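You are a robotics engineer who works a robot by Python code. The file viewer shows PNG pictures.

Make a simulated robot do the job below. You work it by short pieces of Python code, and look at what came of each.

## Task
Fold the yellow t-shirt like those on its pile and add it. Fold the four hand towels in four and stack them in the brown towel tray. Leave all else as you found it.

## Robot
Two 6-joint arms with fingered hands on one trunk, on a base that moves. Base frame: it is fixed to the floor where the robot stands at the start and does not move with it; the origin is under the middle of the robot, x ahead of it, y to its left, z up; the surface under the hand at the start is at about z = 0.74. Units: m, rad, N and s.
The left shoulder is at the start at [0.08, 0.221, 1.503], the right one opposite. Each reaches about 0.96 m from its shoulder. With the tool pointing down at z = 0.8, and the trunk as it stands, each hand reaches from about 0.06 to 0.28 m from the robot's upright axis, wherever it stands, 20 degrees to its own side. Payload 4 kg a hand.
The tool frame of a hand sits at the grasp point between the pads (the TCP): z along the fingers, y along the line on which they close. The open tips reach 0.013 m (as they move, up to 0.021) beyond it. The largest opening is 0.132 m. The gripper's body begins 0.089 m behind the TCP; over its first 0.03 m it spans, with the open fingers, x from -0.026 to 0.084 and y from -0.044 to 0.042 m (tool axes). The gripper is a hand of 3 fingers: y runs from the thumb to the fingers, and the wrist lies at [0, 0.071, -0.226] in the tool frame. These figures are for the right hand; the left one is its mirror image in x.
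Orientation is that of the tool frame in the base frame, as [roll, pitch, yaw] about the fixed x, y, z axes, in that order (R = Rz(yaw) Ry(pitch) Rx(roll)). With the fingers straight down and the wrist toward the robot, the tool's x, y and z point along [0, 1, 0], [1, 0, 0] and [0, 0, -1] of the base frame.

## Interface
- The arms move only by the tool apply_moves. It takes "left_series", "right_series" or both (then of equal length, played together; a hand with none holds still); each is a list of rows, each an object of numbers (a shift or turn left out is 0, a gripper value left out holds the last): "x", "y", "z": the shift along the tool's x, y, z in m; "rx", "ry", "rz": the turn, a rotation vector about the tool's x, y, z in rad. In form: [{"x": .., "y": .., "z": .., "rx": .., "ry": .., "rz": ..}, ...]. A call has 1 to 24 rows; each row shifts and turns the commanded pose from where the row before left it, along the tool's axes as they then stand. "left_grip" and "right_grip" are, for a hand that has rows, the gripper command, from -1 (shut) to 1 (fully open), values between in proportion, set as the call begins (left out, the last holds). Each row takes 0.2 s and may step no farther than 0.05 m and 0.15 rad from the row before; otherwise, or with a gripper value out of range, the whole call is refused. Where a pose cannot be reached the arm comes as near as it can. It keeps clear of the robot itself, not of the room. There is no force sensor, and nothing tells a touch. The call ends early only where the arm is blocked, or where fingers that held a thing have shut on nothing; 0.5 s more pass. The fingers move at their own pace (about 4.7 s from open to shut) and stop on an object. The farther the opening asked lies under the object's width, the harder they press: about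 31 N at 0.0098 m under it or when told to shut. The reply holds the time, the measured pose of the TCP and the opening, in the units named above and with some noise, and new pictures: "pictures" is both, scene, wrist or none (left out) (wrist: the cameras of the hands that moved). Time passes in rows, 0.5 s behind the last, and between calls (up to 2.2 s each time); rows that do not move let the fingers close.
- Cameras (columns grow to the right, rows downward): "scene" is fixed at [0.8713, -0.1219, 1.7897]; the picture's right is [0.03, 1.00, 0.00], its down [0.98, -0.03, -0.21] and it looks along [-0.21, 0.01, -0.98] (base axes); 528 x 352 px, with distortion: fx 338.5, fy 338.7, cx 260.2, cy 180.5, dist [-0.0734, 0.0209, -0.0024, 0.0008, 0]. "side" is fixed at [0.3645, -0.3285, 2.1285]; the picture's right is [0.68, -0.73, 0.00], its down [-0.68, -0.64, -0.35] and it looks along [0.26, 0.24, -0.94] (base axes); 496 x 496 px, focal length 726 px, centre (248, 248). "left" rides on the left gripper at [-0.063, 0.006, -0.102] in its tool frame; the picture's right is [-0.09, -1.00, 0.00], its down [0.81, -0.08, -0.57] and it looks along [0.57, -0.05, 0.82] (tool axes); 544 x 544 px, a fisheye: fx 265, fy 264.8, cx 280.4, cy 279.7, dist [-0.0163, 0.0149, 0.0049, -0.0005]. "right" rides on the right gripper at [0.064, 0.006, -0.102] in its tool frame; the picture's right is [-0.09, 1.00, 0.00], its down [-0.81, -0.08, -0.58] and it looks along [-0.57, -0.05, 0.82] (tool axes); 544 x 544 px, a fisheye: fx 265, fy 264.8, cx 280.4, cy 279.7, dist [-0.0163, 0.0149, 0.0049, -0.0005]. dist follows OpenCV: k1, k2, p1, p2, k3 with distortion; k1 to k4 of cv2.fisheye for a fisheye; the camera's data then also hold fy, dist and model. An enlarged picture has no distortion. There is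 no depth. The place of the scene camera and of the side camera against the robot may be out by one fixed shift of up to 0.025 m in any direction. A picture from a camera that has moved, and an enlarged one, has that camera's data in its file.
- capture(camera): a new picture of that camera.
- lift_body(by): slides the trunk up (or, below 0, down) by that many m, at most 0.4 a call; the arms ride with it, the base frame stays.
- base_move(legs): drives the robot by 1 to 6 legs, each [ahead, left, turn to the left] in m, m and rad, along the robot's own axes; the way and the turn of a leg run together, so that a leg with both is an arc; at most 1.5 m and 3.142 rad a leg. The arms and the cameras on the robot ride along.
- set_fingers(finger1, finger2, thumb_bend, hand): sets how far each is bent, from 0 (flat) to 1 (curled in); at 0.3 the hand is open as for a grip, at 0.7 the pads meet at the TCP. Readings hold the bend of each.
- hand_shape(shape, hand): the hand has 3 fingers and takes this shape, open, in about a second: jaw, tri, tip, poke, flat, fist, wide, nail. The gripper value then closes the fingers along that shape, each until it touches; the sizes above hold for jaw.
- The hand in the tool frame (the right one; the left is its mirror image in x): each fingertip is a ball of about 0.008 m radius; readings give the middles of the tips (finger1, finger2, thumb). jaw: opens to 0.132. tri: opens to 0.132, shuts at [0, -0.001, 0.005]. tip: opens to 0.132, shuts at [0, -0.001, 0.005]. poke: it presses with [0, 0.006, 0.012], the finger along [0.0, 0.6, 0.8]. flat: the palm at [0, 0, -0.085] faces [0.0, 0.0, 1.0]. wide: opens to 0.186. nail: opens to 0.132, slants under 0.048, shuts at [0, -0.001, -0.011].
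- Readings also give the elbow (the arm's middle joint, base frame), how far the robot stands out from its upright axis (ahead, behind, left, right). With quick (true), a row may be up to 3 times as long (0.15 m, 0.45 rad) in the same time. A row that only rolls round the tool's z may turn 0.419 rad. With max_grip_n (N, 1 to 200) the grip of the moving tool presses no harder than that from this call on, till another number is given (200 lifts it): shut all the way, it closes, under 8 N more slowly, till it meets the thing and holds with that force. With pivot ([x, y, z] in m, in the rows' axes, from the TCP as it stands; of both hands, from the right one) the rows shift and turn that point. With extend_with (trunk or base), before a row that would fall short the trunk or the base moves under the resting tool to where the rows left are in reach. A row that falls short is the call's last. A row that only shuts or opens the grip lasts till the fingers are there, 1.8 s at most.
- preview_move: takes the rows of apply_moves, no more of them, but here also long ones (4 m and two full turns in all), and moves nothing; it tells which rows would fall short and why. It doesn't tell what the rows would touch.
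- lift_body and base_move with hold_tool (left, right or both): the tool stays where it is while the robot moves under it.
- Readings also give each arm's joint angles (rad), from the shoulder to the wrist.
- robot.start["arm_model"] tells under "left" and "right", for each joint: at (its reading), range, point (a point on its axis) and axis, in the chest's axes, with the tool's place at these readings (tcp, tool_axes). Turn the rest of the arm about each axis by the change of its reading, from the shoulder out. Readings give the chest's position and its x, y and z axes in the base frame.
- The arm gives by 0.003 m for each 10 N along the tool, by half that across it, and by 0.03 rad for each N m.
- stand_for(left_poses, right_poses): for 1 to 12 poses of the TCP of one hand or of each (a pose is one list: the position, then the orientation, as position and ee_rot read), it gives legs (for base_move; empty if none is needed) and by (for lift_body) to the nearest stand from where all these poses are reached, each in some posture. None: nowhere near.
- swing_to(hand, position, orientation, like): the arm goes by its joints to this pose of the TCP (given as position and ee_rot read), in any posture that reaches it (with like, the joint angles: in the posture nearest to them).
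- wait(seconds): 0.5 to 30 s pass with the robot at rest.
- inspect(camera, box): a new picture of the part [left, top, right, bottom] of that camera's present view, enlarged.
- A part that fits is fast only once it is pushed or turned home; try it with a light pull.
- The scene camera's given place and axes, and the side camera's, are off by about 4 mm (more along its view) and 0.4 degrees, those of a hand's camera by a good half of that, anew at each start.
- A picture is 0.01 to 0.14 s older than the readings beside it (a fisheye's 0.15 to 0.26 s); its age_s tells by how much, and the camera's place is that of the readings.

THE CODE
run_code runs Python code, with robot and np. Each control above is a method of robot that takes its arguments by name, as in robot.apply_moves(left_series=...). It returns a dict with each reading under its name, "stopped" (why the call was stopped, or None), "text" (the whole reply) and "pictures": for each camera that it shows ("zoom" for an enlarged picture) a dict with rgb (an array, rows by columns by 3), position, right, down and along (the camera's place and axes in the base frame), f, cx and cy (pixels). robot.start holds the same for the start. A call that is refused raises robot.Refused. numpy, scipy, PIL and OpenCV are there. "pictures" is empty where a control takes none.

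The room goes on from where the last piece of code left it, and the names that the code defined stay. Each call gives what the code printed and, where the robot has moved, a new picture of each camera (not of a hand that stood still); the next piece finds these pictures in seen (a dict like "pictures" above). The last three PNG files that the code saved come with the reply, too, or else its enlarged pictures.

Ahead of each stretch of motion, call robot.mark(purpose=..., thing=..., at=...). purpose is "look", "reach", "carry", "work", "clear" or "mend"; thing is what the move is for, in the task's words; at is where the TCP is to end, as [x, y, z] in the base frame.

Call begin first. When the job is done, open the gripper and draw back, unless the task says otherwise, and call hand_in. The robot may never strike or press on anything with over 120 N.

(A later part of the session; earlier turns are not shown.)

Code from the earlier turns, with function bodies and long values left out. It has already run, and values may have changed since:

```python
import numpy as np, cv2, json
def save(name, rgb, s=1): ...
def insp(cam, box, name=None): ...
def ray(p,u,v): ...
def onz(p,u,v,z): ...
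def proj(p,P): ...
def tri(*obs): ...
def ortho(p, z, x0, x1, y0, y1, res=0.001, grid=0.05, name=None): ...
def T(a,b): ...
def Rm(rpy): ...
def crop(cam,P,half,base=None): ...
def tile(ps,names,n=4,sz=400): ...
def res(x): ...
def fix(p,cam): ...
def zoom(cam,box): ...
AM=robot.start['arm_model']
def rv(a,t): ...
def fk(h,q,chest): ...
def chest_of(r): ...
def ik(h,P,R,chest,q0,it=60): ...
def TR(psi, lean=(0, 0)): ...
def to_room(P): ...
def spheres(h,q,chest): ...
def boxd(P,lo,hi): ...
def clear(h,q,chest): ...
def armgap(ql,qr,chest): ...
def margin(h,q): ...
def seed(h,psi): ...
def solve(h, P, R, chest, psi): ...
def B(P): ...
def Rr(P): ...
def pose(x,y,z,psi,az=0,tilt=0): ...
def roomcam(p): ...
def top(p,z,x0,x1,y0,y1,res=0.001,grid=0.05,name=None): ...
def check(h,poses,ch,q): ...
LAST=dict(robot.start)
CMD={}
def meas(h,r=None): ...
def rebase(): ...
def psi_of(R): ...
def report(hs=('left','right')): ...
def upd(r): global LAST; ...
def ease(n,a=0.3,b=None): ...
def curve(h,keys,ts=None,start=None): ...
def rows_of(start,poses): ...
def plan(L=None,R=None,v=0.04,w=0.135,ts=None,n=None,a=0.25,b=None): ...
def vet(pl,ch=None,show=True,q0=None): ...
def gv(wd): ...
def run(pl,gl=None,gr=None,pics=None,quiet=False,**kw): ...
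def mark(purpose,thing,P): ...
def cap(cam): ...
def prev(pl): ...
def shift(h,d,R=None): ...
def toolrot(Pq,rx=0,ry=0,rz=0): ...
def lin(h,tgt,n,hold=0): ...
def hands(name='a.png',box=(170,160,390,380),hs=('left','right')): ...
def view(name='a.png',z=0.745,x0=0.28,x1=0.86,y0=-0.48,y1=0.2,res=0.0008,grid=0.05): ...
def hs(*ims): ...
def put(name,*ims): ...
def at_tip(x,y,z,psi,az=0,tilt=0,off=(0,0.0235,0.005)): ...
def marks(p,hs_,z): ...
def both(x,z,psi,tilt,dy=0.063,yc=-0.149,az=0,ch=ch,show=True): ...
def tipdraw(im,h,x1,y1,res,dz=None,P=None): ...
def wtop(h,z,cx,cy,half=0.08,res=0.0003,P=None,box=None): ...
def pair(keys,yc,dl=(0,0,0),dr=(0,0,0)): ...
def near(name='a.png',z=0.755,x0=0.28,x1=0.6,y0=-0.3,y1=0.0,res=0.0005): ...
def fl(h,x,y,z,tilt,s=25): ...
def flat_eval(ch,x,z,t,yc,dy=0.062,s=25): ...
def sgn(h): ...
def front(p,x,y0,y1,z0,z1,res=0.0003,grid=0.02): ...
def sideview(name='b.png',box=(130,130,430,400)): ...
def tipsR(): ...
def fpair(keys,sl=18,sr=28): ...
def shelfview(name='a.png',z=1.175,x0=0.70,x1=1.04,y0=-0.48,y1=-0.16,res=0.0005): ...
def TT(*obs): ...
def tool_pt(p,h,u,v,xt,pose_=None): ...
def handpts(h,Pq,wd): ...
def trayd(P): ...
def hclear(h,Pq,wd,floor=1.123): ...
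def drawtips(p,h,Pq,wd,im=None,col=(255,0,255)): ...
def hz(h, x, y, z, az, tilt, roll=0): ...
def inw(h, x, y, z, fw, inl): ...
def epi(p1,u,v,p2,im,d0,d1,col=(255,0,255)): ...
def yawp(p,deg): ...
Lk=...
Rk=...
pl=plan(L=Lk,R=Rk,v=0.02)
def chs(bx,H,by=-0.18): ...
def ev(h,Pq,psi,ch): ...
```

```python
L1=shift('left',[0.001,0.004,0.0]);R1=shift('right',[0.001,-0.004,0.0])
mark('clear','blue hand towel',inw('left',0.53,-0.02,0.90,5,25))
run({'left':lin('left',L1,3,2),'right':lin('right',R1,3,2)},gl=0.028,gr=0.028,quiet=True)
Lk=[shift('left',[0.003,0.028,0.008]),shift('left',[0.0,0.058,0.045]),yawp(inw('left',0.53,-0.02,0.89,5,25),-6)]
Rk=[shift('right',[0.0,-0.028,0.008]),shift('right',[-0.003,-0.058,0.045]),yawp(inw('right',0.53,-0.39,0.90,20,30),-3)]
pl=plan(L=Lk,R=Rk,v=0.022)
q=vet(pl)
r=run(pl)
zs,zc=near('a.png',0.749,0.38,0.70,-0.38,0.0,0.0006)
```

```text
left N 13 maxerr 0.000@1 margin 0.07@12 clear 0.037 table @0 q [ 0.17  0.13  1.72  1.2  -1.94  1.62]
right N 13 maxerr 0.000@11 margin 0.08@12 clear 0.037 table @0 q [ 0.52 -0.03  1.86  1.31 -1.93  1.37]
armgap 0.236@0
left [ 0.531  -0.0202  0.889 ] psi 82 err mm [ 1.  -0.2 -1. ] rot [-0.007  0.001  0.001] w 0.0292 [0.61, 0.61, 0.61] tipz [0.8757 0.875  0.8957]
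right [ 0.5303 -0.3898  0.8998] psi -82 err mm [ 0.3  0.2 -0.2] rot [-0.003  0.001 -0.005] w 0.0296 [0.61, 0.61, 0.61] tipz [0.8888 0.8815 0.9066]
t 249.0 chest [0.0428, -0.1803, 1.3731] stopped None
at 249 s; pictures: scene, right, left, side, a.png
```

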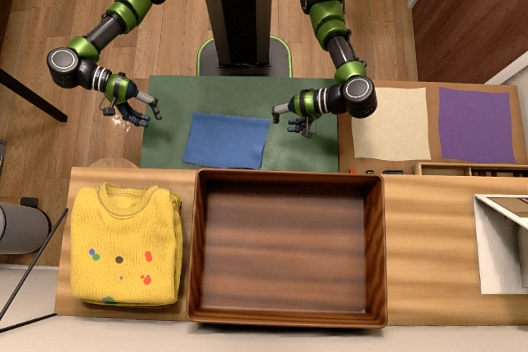

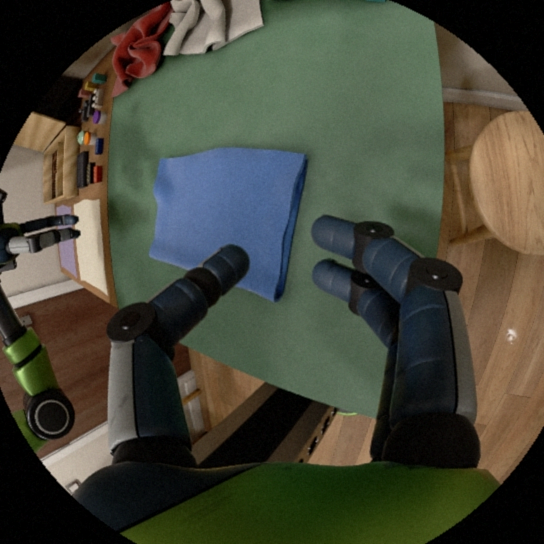

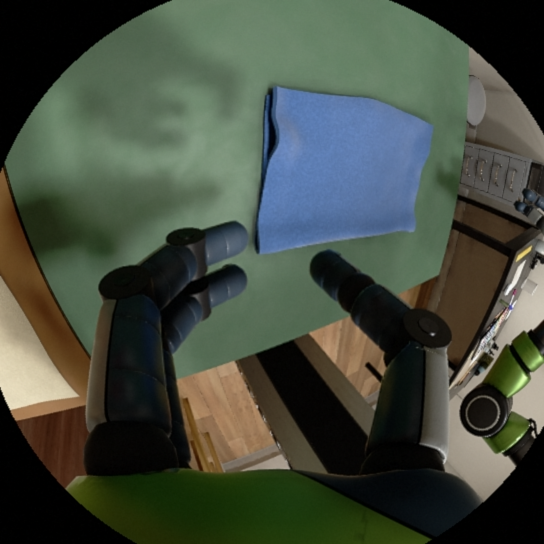

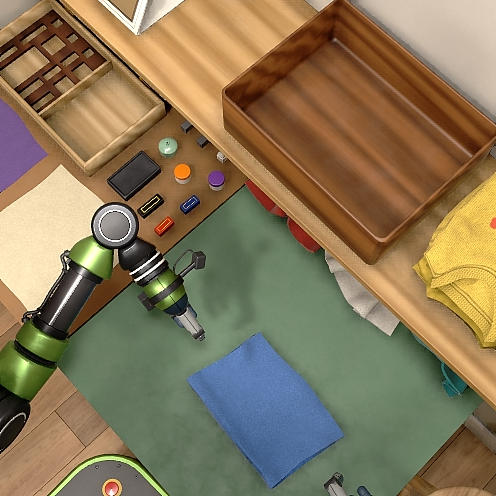

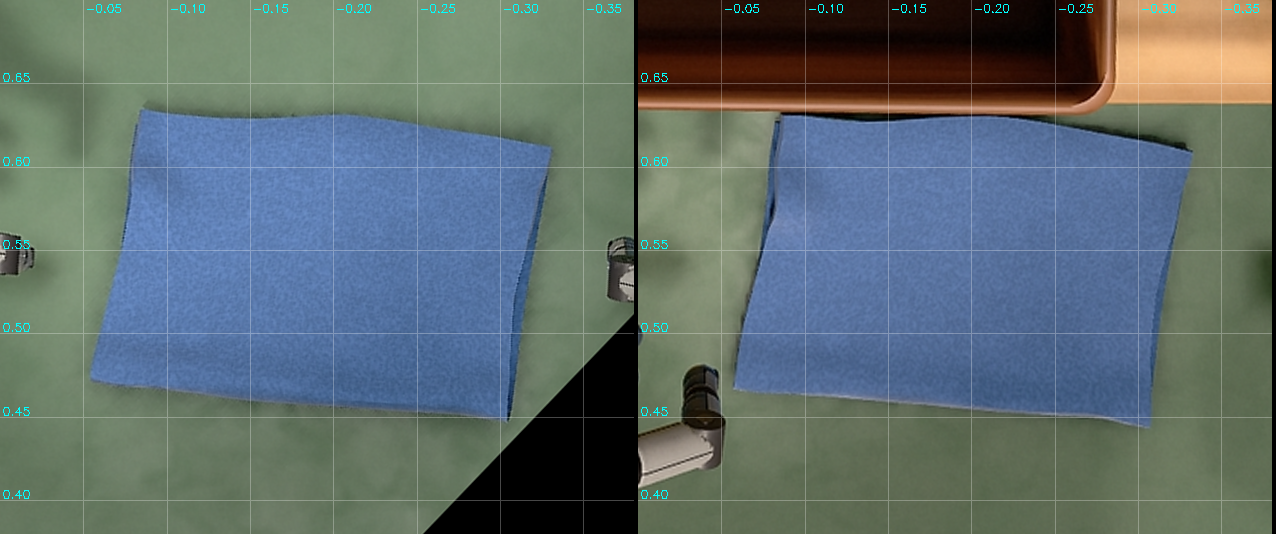

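```python
mark('reach','blue hand towel',(CMD['left'][0]+np.array([0.055,0,0]),None))
r=upd(robot.base_move(legs=[[0.055,0,0]]));print(r['stopped']);rebase();report()
print(r['robot x, y, heading'])
```

```text
None
left [ 0.5852 -0.0177  0.8896] psi 82 err mm [0. 0. 0.] rot [0. 0. 0.] w 0.0292 [0.61, 0.61, 0.61] tipz [0.8763 0.8756 0.8963]
right [ 0.5847 -0.3871  0.9003] psi -82 err mm [0. 0. 0.] rot [0. 0. 0.] w 0.0296 [0.61, 0.61, 0.61] tipz [0.8893 0.882  0.9071]
t 250.8 chest [0.0971, -0.1803, 1.3732] stopped None
[0.095, -0.1798, -0.001]
at 251 s; pictures: scene, right, left, side
```

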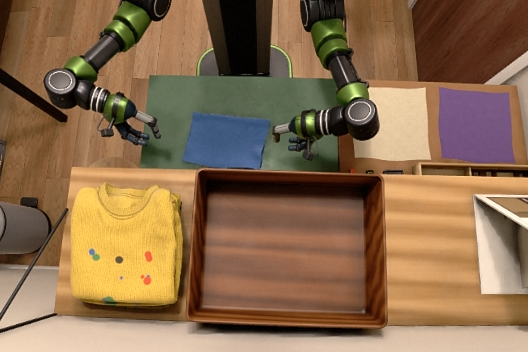

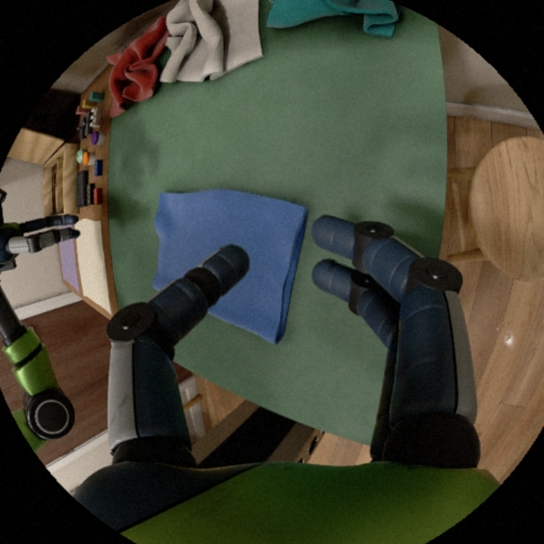

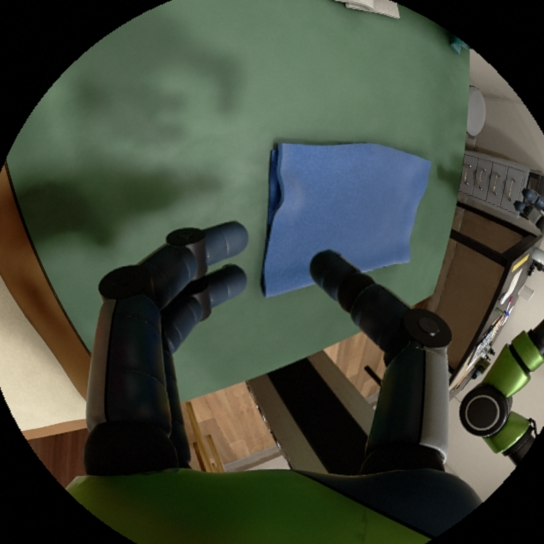

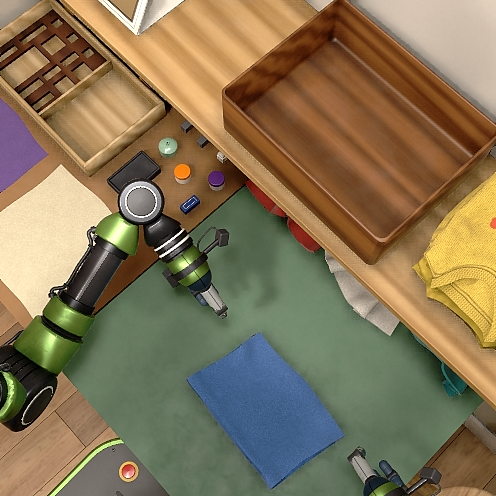

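```python
a=top(cap('left'),0.749,0.40,0.68,-0.36,-0.02,0.0006,0.05);b=top(cap('right'),0.749,0.40,0.68,-0.36,-0.02,0.0006,0.05)
put('a.png',a,b)
G=toolrot(pose(0.540,-0.194,0.7585,83),rx=-0.02)
Lk=[yawp(inw('left',0.555,-0.13,0.84,0,12),-7),(G[0]+[0,0,0.03],G[1]),(G[0]+[0,0,0.008],G[1])]
pl=plan(L=Lk,v=0.028)
q=vet(pl);prev(pl)
```

```text
left N 13 maxerr 0.000@0 margin 0.08@0 clear 0.058 table @12 q [-0.49  0.1   1.55  0.64 -1.44  1.87]
armgap 0.148@10
every row is in reach
left fingertips at the last pose, as now bent (base frame): [[0.546, -0.201, 0.761], [0.522, -0.197, 0.761], [0.526, -0.243, 0.762]]
at 251 s; pictures: scene, side, a.png
```

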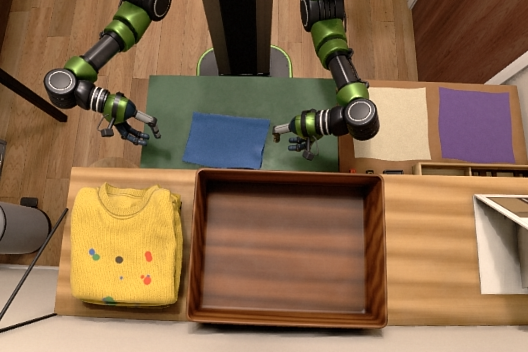

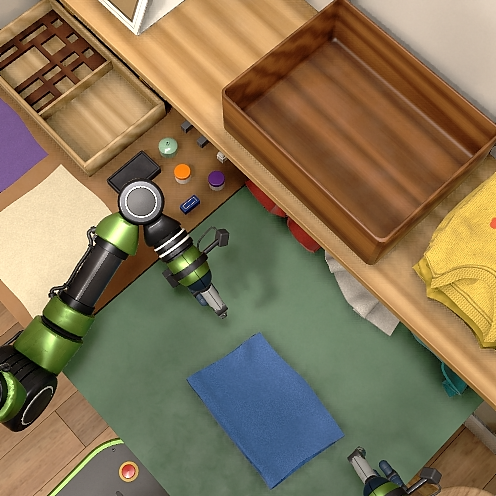

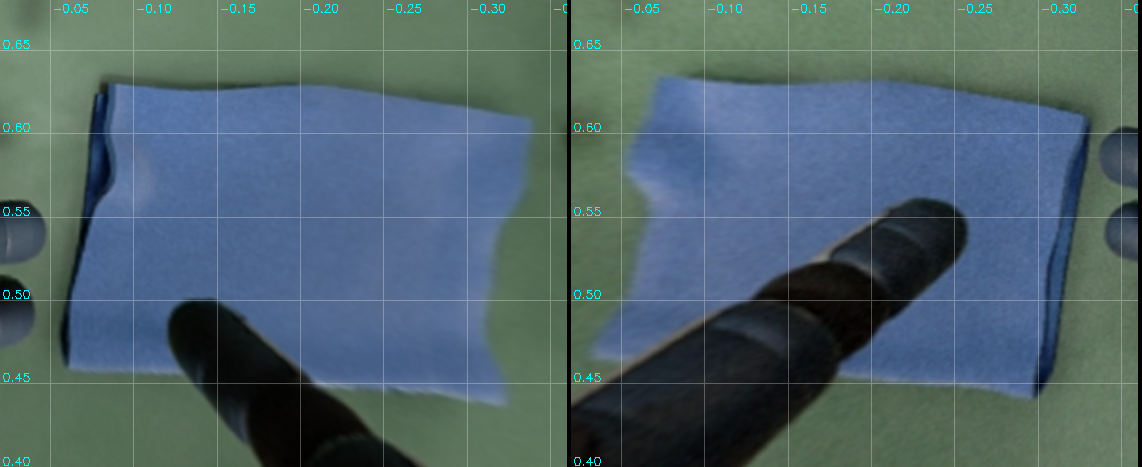

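```python
G=toolrot(pose(0.539,-0.194,0.7585,83),rx=-0.012)
Lk=[yawp(inw('left',0.555,-0.13,0.84,0,12),-7),(G[0]+[0,0,0.03],G[1]),G]
pl=plan(L=Lk,v=0.028,b=0.5)
mark('reach','blue hand towel',G)
r=run(pl,gl=0.066)
print(LAST['left_fingertips'])
put('a.png',wtop('left',0.749,0.54,-0.194,half=0.15,res=0.0005))
```

```text
left [ 0.5395 -0.1942  0.7596] psi 83 err mm [ 0.5 -0.2  1.1] rot [ 0.002 -0.     0.003] w 0.0654 [0.5, 0.5, 0.5] tipz [0.7557 0.7551 0.7556]
t 254.4 chest [0.0979, -0.1811, 1.3732] stopped None
[[-0.0117, 0.0411, 0.0045], [0.0123, 0.0401, 0.005], [-0.0002, -0.0423, 0.0034]]
at 254 s; pictures: scene, left, side, a.png
```

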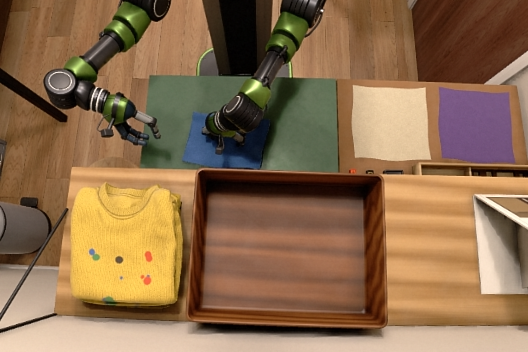

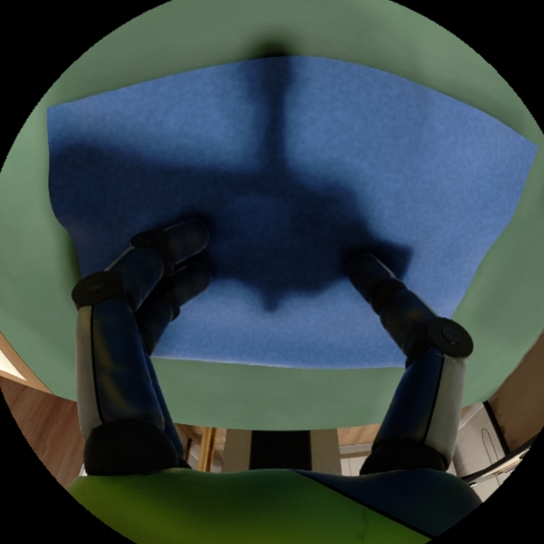

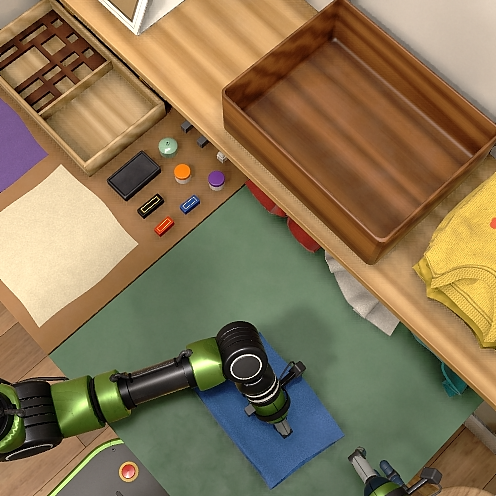

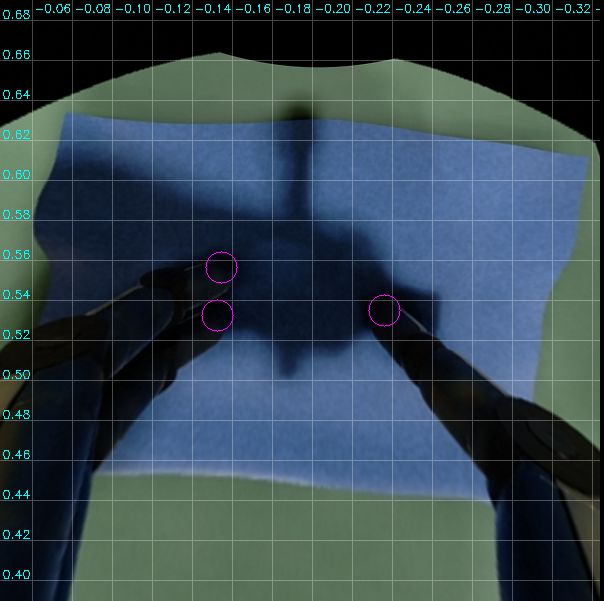

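```python
mark('work','blue hand towel',G)
r=run({'left':[G]*13},gl=0.0)
hands('a.png',(110,90,450,430),hs=('left',))
b=insp('right',(130,150,370,390))
put('b.png',b['rgb'])
```

```text
left [ 0.5398 -0.1943  0.7595] psi 83 err mm [ 0.8 -0.3  1. ] rot [ 0.005 -0.003  0.003] w 0.0092 [0.69, 0.69, 0.67] tipz [0.755  0.7552 0.7557]
t 260.1 chest [0.0979, -0.1809, 1.3732] stopped None
at 260 s; pictures: scene, left, side, a.png, b.png
```

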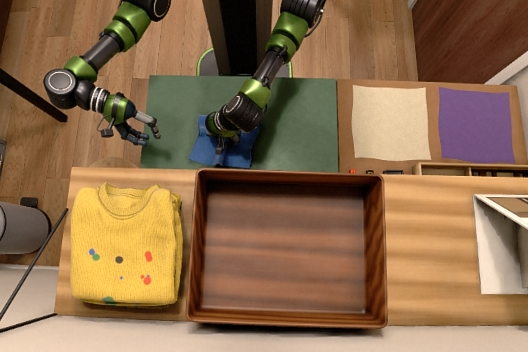

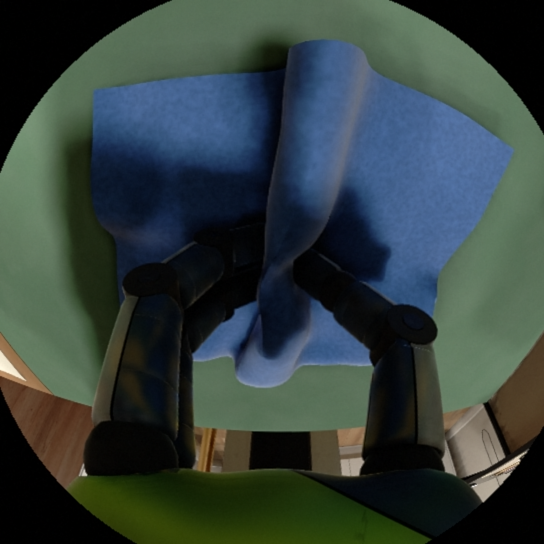

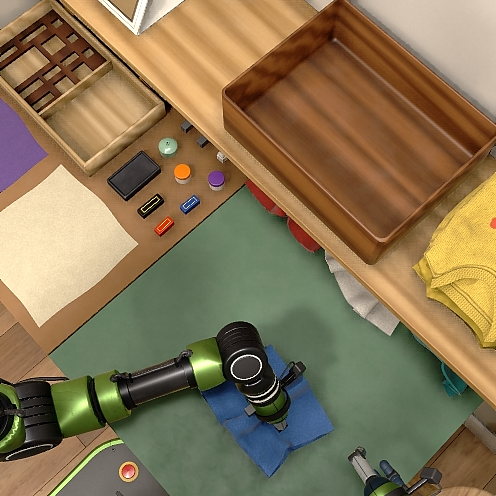

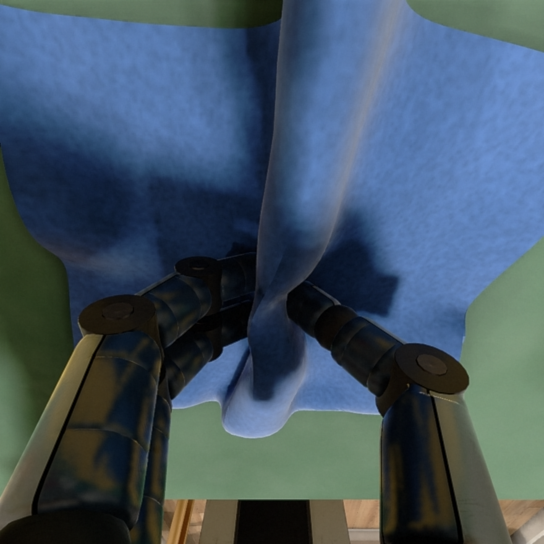

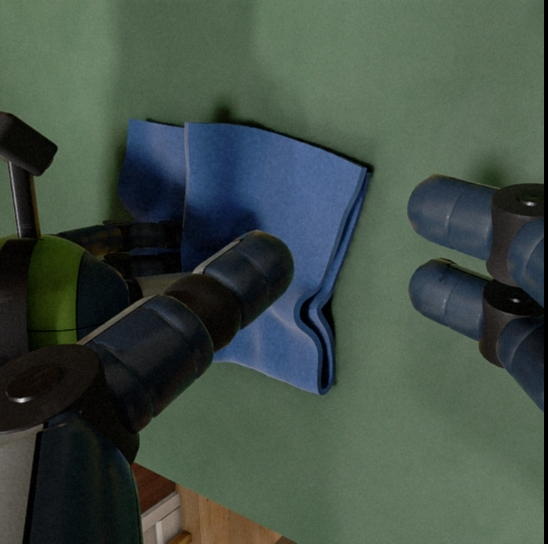

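```python
Lk=[(G[0]+[0,0,0.07],G[1]),yawp(inw('left',0.555,-0.19,0.90,0,8),-5),yawp(inw('left',0.585,-0.175,0.97,0,20),-3)]
pl=plan(L=Lk,v=0.02,a=0.3,b=0.35)
q=vet(pl)
mark('carry','blue hand towel',Lk[-1])
r=run(pl)
b=cap('right');put('b.png',b['rgb'])
z1=zoom('scene',[170,90,290,170]);z2=zoom('side',[190,290,360,460])
put('a.png',z1['rgb'],z2['rgb'])
```

```text
left N 17 maxerr 0.000@14 margin 0.28@16 clear 0.052 table @0 q [-0.24  0.21  1.89  1.05 -1.72  2.11]
armgap 0.142@5
left [ 0.5853 -0.1753  0.9694] psi 87 err mm [ 0.3 -0.3 -0.6] rot [ 0.002  0.002 -0.001] w 0.0086 [0.7, 0.7, 0.67] tipz [0.9622 0.9624 0.9706]
t 264.0 chest [0.0987, -0.1808, 1.3731] stopped None
at 265 s; pictures: scene, left, side, b.png, a.png
```

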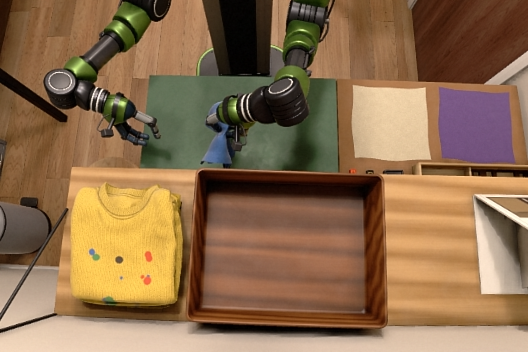

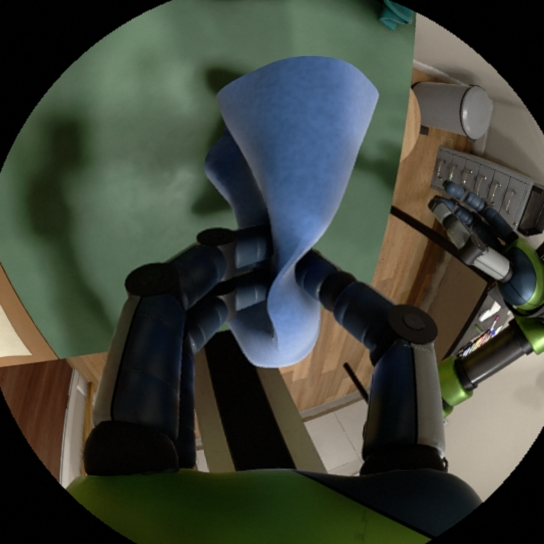

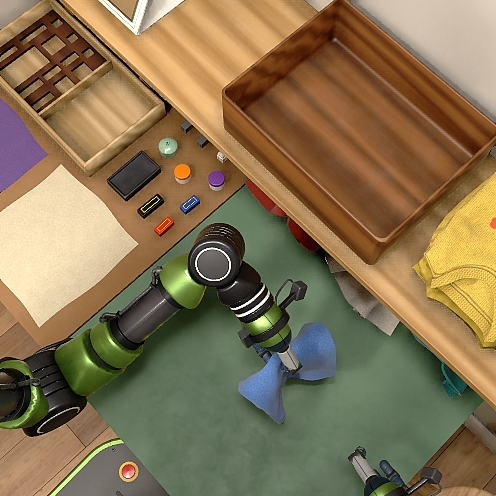

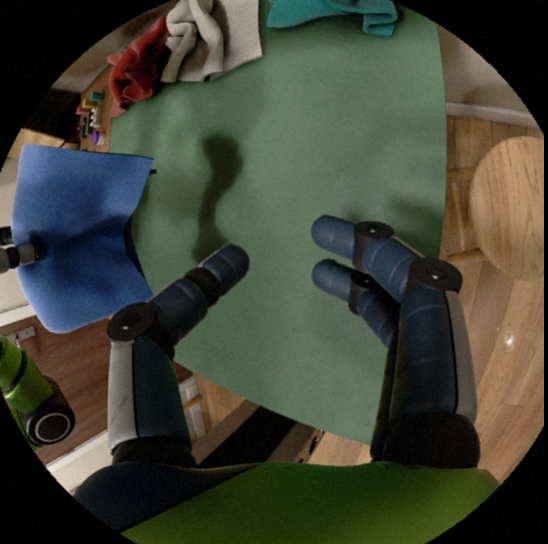

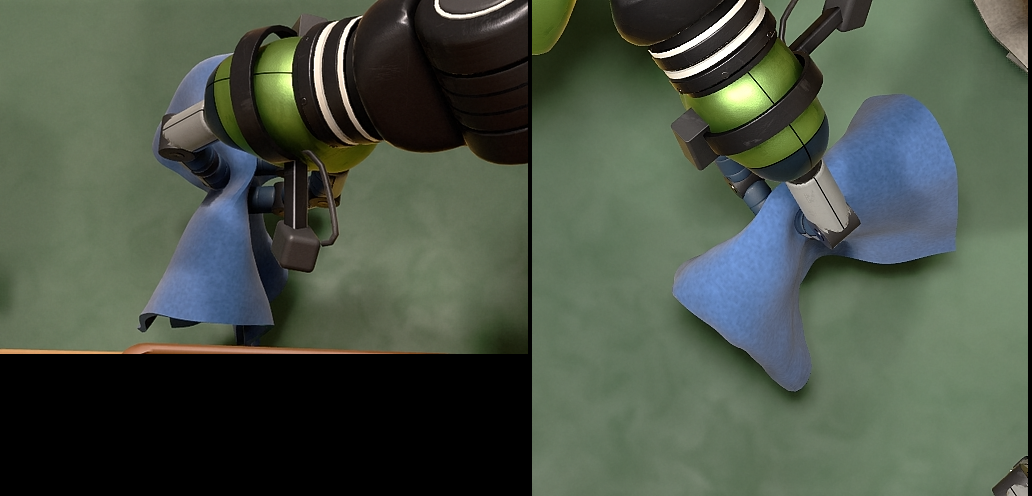

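```python
ch=chest_of(LAST)
for y0 in(0.0,-0.02,-0.04):
    for inl in(35,40,45,50,55,60):
        out=[]
        for z in(1.15,1.17,1.2,1.23):
            Pq=inw('left',0.865,y0,z,0,inl);c=hclear('left',Pq,0.035,1.128);q,e=solve('left',*Pq,ch,90)
            out.append('z%.2f tray %.3f fl %.3f e%.3f m%.2f cl%.3f'%(z,c['tray'],c['floor'],e,margin('left',q),clear('left',q,ch)[0]))
        print(y0,inl,' | '.join(out))
shelfview('a.png',1.128,0.72,1.02,-0.22,0.16)
```

```text
0.0 35 z1.15 tray 0.012 fl -0.005 e0.000 m0.21 cl0.001 | z1.17 tray 0.027 fl 0.015 e0.000 m0.20 cl0.018 | z1.20 tray 0.041 fl 0.045 e0.000 m0.18 cl0.039 | z1.23 tray 0.047 fl 0.075 e0.000 m0.17 cl0.050
0.0 40 z1.15 tray -0.001 fl -0.006 e0.000 m0.21 cl-0.011 | z1.17 tray 0.016 fl 0.014 e0.000 m0.20 cl0.006 | z1.20 tray 0.035 fl 0.044 e0.000 m0.19 cl0.034 | z1.23 tray 0.045 fl 0.074 e0.000 m0.19 cl0.045
0.0 45 z1.15 tray -0.013 fl -0.008 e0.000 m0.21 cl-0.023 | z1.17 tray 0.005 fl 0.012 e0.000 m0.21 cl-0.005 | z1.20 tray 0.026 fl 0.042 e0.000 m0.20 cl0.024 | z1.23 tray 0.042 fl 0.072 e0.000 m0.20 cl0.040
0.0 50 z1.15 tray -0.025 fl -0.009 e0.005 m0.09 cl-0.034 | z1.17 tray -0.006 fl 0.011 e0.001 m0.18 cl-0.016 | z1.20 tray 0.018 fl 0.041 e0.000 m0.20 cl0.014 | z1.23 tray 0.038 fl 0.071 e0.000 m0.20 cl0.036
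0.0 55 z1.15 tray -0.036 fl -0.010 e0.013 m0.00 cl-0.041 | z1.17 tray -0.016 fl 0.010 e0.007 m0.05 cl-0.025 | z1.20 tray 0.008 fl 0.040 e0.001 m0.18 cl0.003 | z1.23 tray 0.032 fl 0.070 e0.000 m0.20 cl0.032
0.0 60 z1.15 tray -0.036 fl -0.012 e0.019 m0.18 cl-0.047 | z1.17 tray -0.027 fl 0.008 e0.016 m0.05 cl-0.035 | z1.20 tray -0.003 fl 0.038 e0.007 m0.06 cl-0.006 | z1.23 tray 0.023 fl 0.068 e0.001 m0.18 cl0.023
-0.02 35 z1.15 tray 0.018 fl -0.005 e0.000 m0.23 cl0.001 | z1.17 tray 0.038 fl 0.015 e0.000 m0.22 cl0.014 | z1.20 tray 0.059 fl 0.045 e0.000 m0.20 cl0.036 | z1.23 tray 0.066 fl 0.075 e0.000 m0.20 cl0.055
-0.02 40 z1.15 tray 0.005 fl -0.006 e0.000 m0.23 cl-0.003 | z1.17 tray 0.025 fl 0.014 e0.000 m0.23 cl0.008 | z1.20 tray 0.051 fl 0.044 e0.000 m0.22 cl0.028 | z1.23 tray 0.064 fl 0.074 e0.000 m0.21 cl0.048
-0.02 45 z1.15 tray -0.008 fl -0.008 e0.000 m0.23 cl-0.016 | z1.17 tray 0.012 fl 0.012 e0.000 m0.23 cl0.004 | z1.20 tray 0.041 fl 0.042 e0.000 m0.23 cl0.021 | z1.23 tray 0.061 fl 0.072 e0.000 m0.22 cl0.041
-0.02 50 z1.15 tray -0.018 fl -0.009 e0.000 m0.18 cl-0.028 | z1.17 tray 0.000 fl 0.011 e0.000 m0.23 cl-0.008 | z1.20 tray 0.028 fl 0.041 e0.000 m0.23 cl0.017 | z1.23 tray 0.053 fl 0.071 e0.000 m0.23 cl0.033
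-0.02 55 z1.15 tray -0.025 fl -0.010 e0.006 m0.07 cl-0.039 | z1.17 tray -0.012 fl 0.010 e0.002 m0.18 cl-0.021 | z1.20 tray 0.016 fl 0.040 e0.000 m0.22 cl0.007 | z1.23 tray 0.044 fl 0.070 e0.000 m0.23 cl0.027
-0.02 60 z1.15 tray -0.032 fl -0.012 e0.018 m0.14 cl-0.037 | z1.17 tray -0.025 fl 0.008 e0.008 m0.03 cl-0.030 | z1.20 tray 0.003 fl 0.038 e0.001 m0.18 cl-0.005 | z1.23 tray 0.033 fl 0.068 e0.000 m0.23 cl0.023
-0.04 35 z1.15 tray 0.017 fl -0.005 e0.000 m0.25 cl-0.004 | z1.17 tray 0.037 fl 0.015 e0.000 m0.24 cl0.010 | z1.20 tray 0.061 fl 0.045 e0.000 m0.23 cl0.032 | z1.23 tray 0.085 fl 0.075 e0.000 m0.22 cl0.052
-0.04 40 z1.15 tray 0.006 fl -0.006 e0.000 m0.26 cl-0.012 | z1.17 tray 0.024 fl 0.014 e0.000 m0.25 cl0.000 | z1.20 tray 0.052 fl 0.044 e0.000 m0.24 cl0.021 | z1.23 tray 0.080 fl 0.074 e0.000 m0.23 cl0.043
-0.04 45 z1.15 tray -0.007 fl -0.008 e0.000 m0.26 cl-0.017 | z1.17 tray 0.013 fl 0.012 e0.000 m0.25 cl-0.007 | z1.20 tray 0.039 fl 0.042 e0.000 m0.25 cl0.012 | z1.23 tray 0.067 fl 0.072 e0.000 m0.25 cl0.033
-0.04 50 z1.15 tray -0.022 fl -0.009 e0.000 m0.25 cl-0.025 | z1.17 tray -0.002 fl 0.011 e0.000 m0.25 cl-0.011 | z1.20 tray 0.027 fl 0.041 e0.000 m0.26 cl0.004 | z1.23 tray 0.053 fl 0.071 e0.000 m0.26 cl0.023
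-0.04 55 z1.15 tray -0.036 fl -0.010 e0.001 m0.18 cl-0.040 | z1.17 tray -0.017 fl 0.010 e0.000 m0.25 cl-0.021 | z1.20 tray 0.013 fl 0.040 e0.000 m0.26 cl-0.001 | z1.23 tray 0.040 fl 0.070 e0.000 m0.27 cl0.014
-0.04 60 z1.15 tray -0.033 fl -0.012 e0.008 m0.01 cl-0.046 | z1.17 tray -0.029 fl 0.008 e0.002 m0.19 cl-0.035 | z1.20 tray -0.001 fl 0.038 e0.000 m0.25 cl-0.005 | z1.23 tray 0.028 fl 0.068 e0.000 m0.26 cl0.007
at 265 s; pictures: a.png
```

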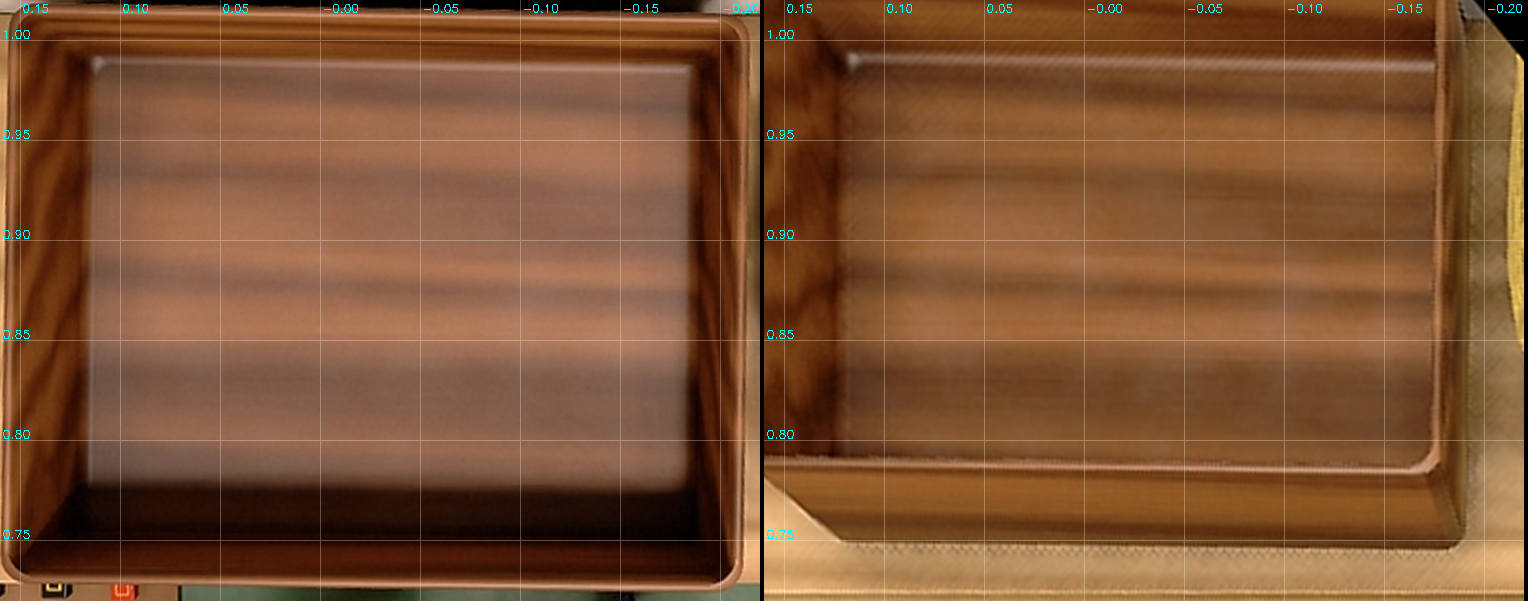

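```python
Lk=[inw('left',0.595,-0.14,1.12,6,35),inw('left',0.61,-0.105,1.29,10,48),inw('left',0.68,-0.085,1.372,8,52),inw('left',0.80,-0.075,1.372,2,54),inw('left',0.866,-0.07,1.33,0,55),inw('left',0.868,-0.07,1.285,0,55)]
pl=plan(L=Lk,v=0.035,a=0.2,b=0.3)
q=vet(pl);prev(pl)
print([hclear('left',p,0.01)['tray'] for p in pl['left']][::2])
```

```text
left N 31 maxerr 0.000@26 margin 0.25@5 clear 0.044 trayF @30 q [ 0.1   1.24  0.64  1.7  -1.69  1.89]
armgap 0.194@0
every row is in reach
left fingertips at the last pose, as now bent (base frame): [[0.876, -0.113, 1.276], [0.852, -0.111, 1.276], [0.863, -0.123, 1.294]]
[0.067, 0.0672, 0.0677, 0.068, 0.0672, 0.0835, 0.1172, 0.126, 0.1373, 0.129, 0.1244, 0.1332, 0.1329, 0.1072, 0.087, 0.0798]
at 265 s; pictures: scene, side
```

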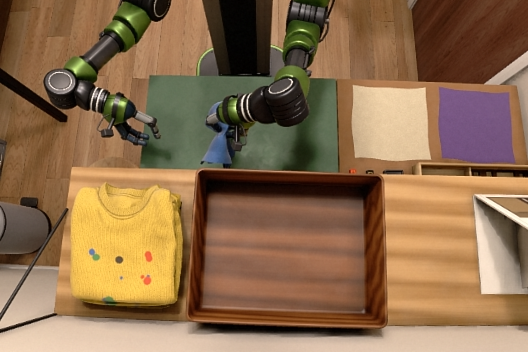

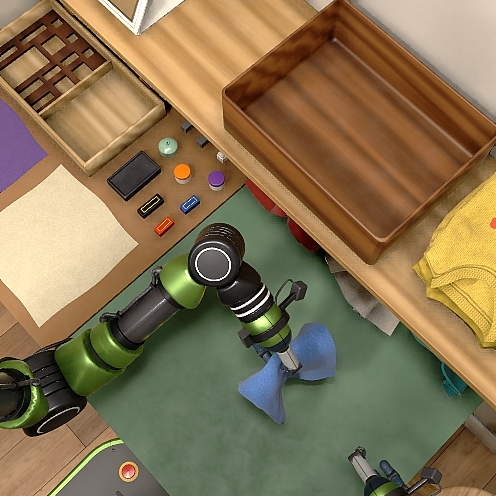

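```python
pl=plan(L=Lk,v=0.047,a=0.2,b=0.3);print(len(pl['left']))
mark('carry','blue hand towel',Lk[-1])
r=run(pl)
z1=zoom('scene',[185,160,395,335]);z2=zoom('side',[270,30,496,256])
put('a.png',z1['rgb'],z2['rgb'])
```

```text
23
left [ 0.8683 -0.0705  1.2854] psi 90 err mm [ 0.3 -0.5  0.4] rot [0.003 0.    0.001] w 0.0084 [0.71, 0.71, 0.67] tipz [1.2775 1.2781 1.2944]
t 270.6 chest [0.1001, -0.1803, 1.3731] stopped None
at 271 s; pictures: scene, left, side, a.png
```

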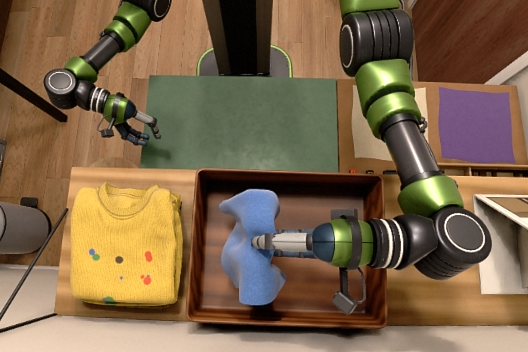

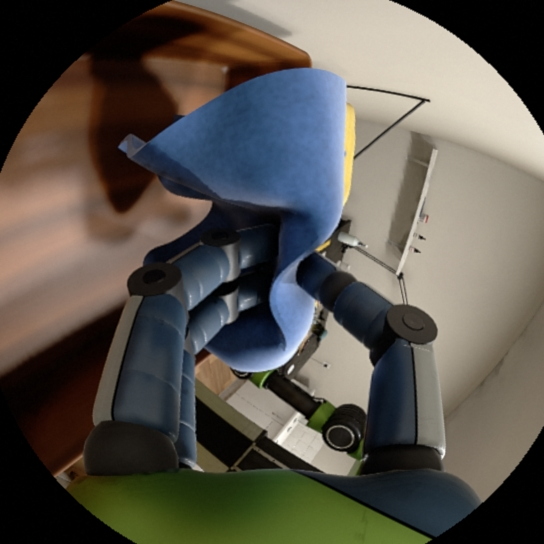

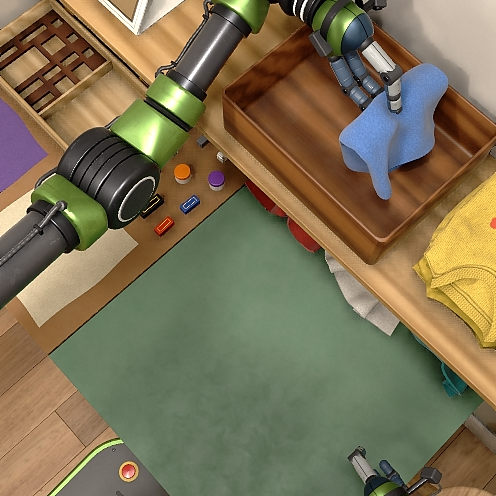

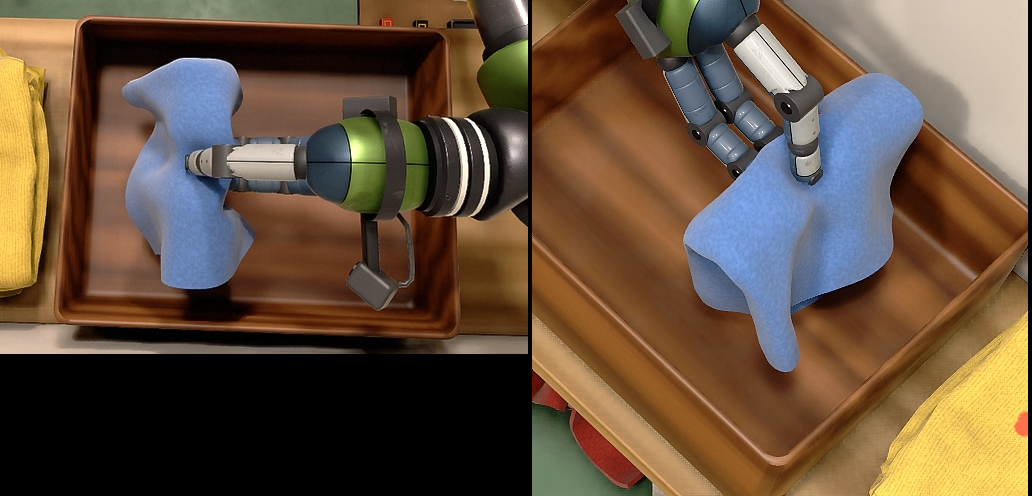

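```python
pL=cap('left')
print('upper near',TT((z1,124,93),(z2,250,372)))
print('upper far',TT((z1,157,255),(z2,358,260)))
print('lower far',TT((z1,255,240),(pL,122,148)))
print('lower near',TT((pL,146,259),(z2,172,305)))
print('ridge near',TT((z1,205,58),(z2,155,235)))
print('ridge far',TT((z1,195,288),(z2,375,85)),TT((z1,195,288),(pL,320,69)))
a=insp('left',(90,50,390,390));put('a.png',a['rgb'])
```

```text
upper near (array([ 0.8084, -0.1478,  1.1969]), array([0.0038, 0.0038]))
upper far (array([ 0.9526, -0.124 ,  1.1298]), array([0.0029, 0.0029]))
lower far (array([ 0.9241, -0.0364,  1.2166]), array([0.0048, 0.0048]))
lower near (array([ 0.8225, -0.0675,  1.1581]), array([0.001, 0.001]))
ridge near (array([ 0.791 , -0.0734,  1.2921]), array([0.0093, 0.0093]))
ridge far (array([ 0.955 , -0.0859,  1.2952]), array([0.001, 0.001])) (array([ 0.9557, -0.0851,  1.2853]), array([0.0004, 0.0004]))
at 271 s; pictures: a.png
```

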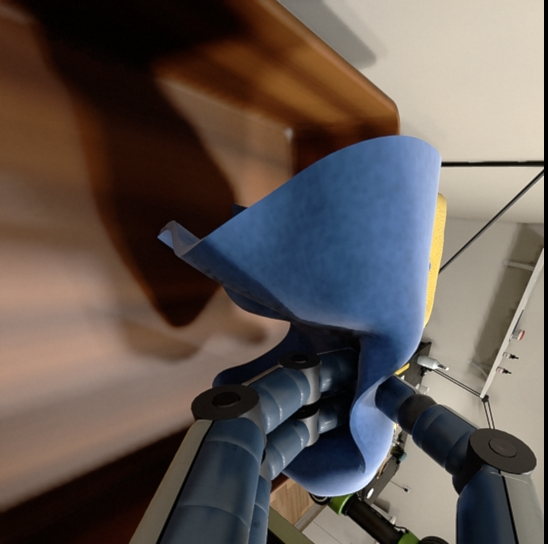

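```python
Lk=[inw('left',0.868,-0.112,1.258,0,58),inw('left',0.868,-0.108,1.236,0,58),inw('left',0.868,-0.07,1.222,0,56),inw('left',0.868,-0.03,1.20,0,50)]
pl=plan(L=Lk,v=0.014,a=0.2,b=0.2)
q=vet(pl)
print([hclear('left',p,0.01)['tray'] for p in pl['left']])
mark('carry','blue hand towel',Lk[-1])
r=run(pl)
z1=zoom('scene',[185,160,395,335]);z2=zoom('side',[270,30,496,256])
put('a.png',z1['rgb'],z2['rgb'])
```

```text
left N 17 maxerr 0.000@14 margin 0.24@16 clear -0.007 trayF @8 q [ 0.14  1.22  0.5   1.6  -1.76  1.72]
armgap 0.312@5
[0.0785, 0.0748, 0.0684, 0.0596, 0.0495, 0.0386, 0.0264, 0.0162, 0.0137, 0.0132, 0.0148, 0.0183, 0.023, 0.0275, 0.0292, 0.0284, 0.0282]
left [ 0.8686 -0.0304  1.2003] psi 90 err mm [ 0.6 -0.4  0.3] rot [-0.002  0.004 -0.005] w 0.0083 [0.71, 0.71, 0.67] tipz [1.1924 1.1921 1.2084]
t 274.4 chest [0.1001, -0.1801, 1.3731] stopped None
at 274 s; pictures: scene, left, side, a.png
```

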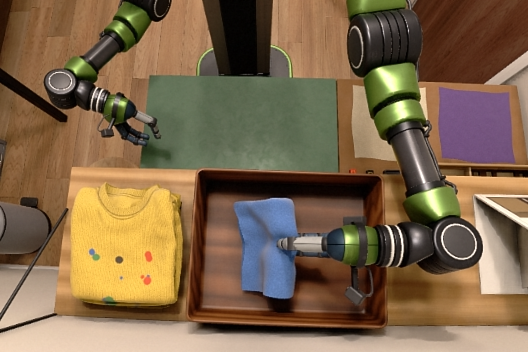

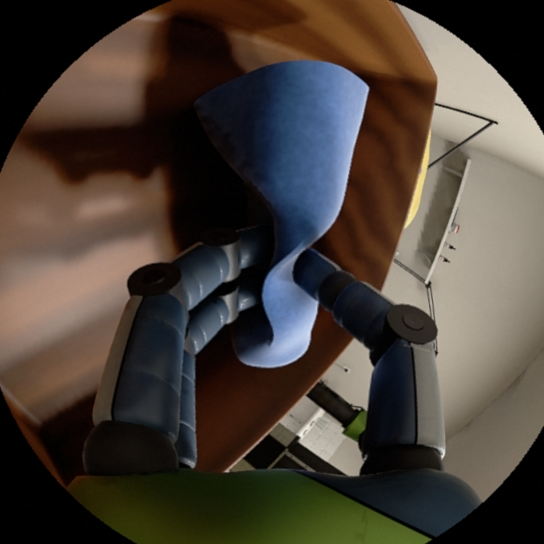

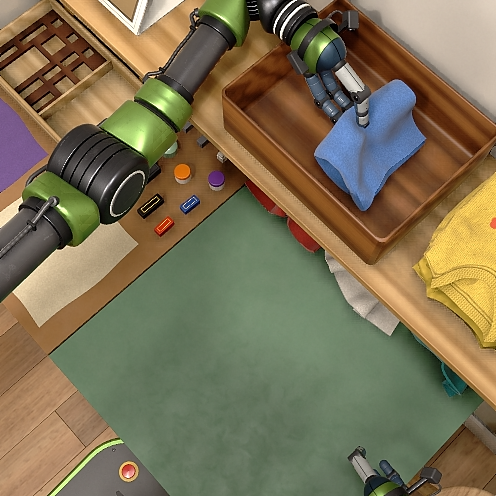

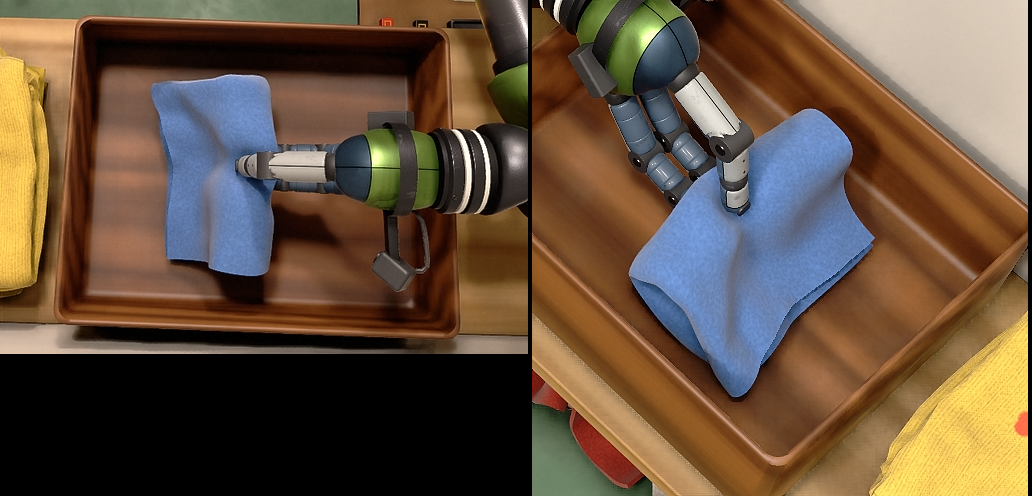

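```python
def gam(im,g=0.5): return (255*(im/255.)**g).astype(np.uint8)
a=insp('left',(120,50,390,320));b=insp('left',(150,220,350,420));put('a.png',gam(a['rgb']),gam(b['rgb']))
shelfview('b.png',1.135,0.72,1.02,-0.22,0.16)
```

```text
at 274 s; pictures: a.png, b.png
```

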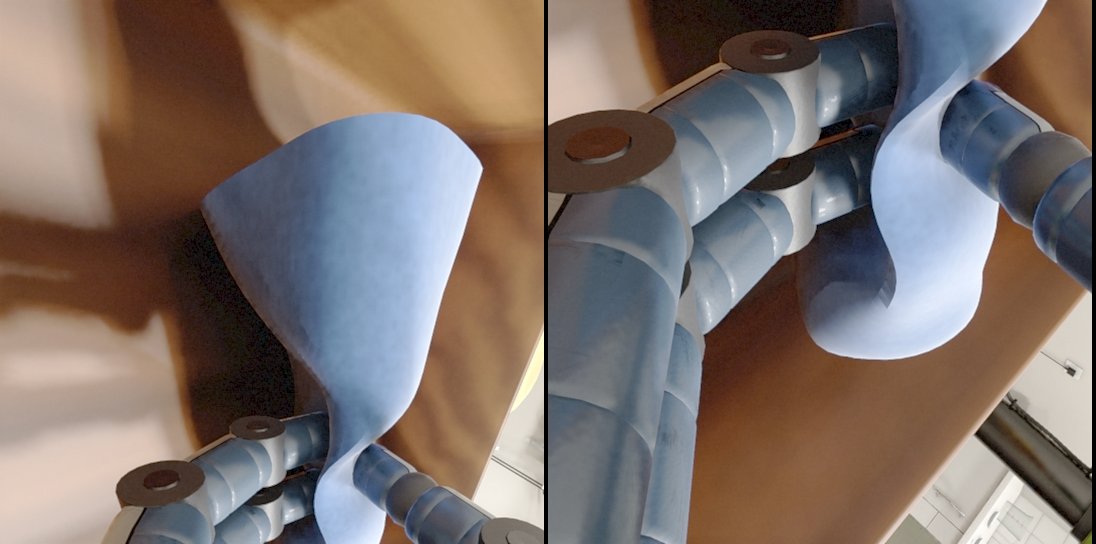

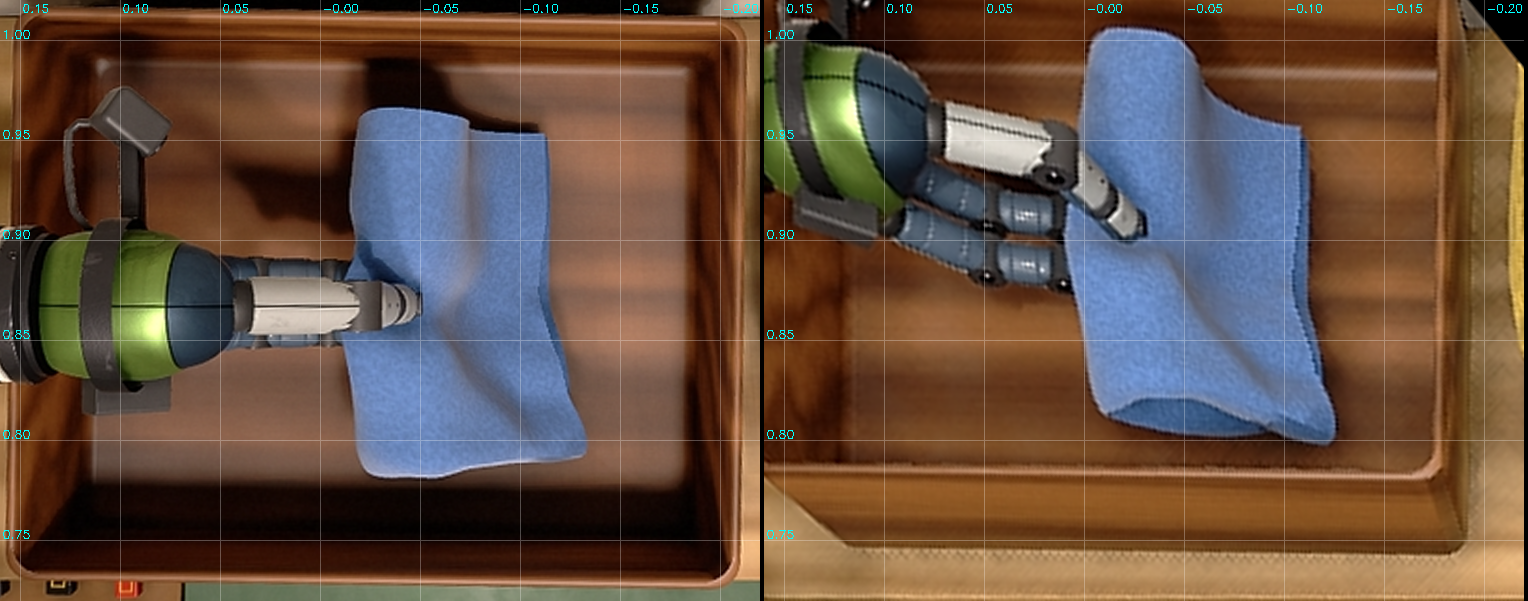

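```python
Lk=[inw('left',0.868,-0.014,1.178,0,42),inw('left',0.868,-0.006,1.161,0,34)]
pl=plan(L=Lk,v=0.012,a=0.3,b=0.4)
q=vet(pl);print([hclear('left',p,0.01,1.128) for p in pl['left']][-2:])
sv=dict(CMD);CMD['left']=Lk[-1]
Wk=[inw('left',0.868,0.012,1.166,0,28),inw('left',0.868,0.022,1.195,0,25),inw('left',0.862,0.02,1.26,3,32)]
pw=plan(L=Wk,v=0.018);vet(pw,q0=q);print([tuple(hclear('left',p,0.034,1.128).values()) for p in [Lk[-1]]+pw['left']])
CMD.update(sv)
```

```text
left N 7 maxerr 0.000@5 margin 0.21@6 clear 0.012 trayF @0 q [ 0.13  1.21  0.56  1.33 -1.8   1.72]
armgap 0.312@6
[{'tray': 0.0264, 'floor': 0.0147}, {'tray': 0.0268, 'floor': 0.0136}]
left N 11 maxerr 0.000@9 margin 0.13@9 clear 0.016 trayL @0 q [ 0.16  1.29  0.71  1.36 -1.87  1.88]
armgap 0.312@0
[(0.0268, 0.0069), (0.0271, 0.0071), (0.027, 0.0081), (0.027, 0.0112), (0.0271, 0.0176), (0.026, 0.0348), (0.025, 0.0511), (0.0267, 0.0659), (0.0331, 0.0809), (0.0417, 0.0946), (0.0478, 0.1031), (0.0499, 0.1059)]
at 274 s; pictures: none, as the robot has not moved
```

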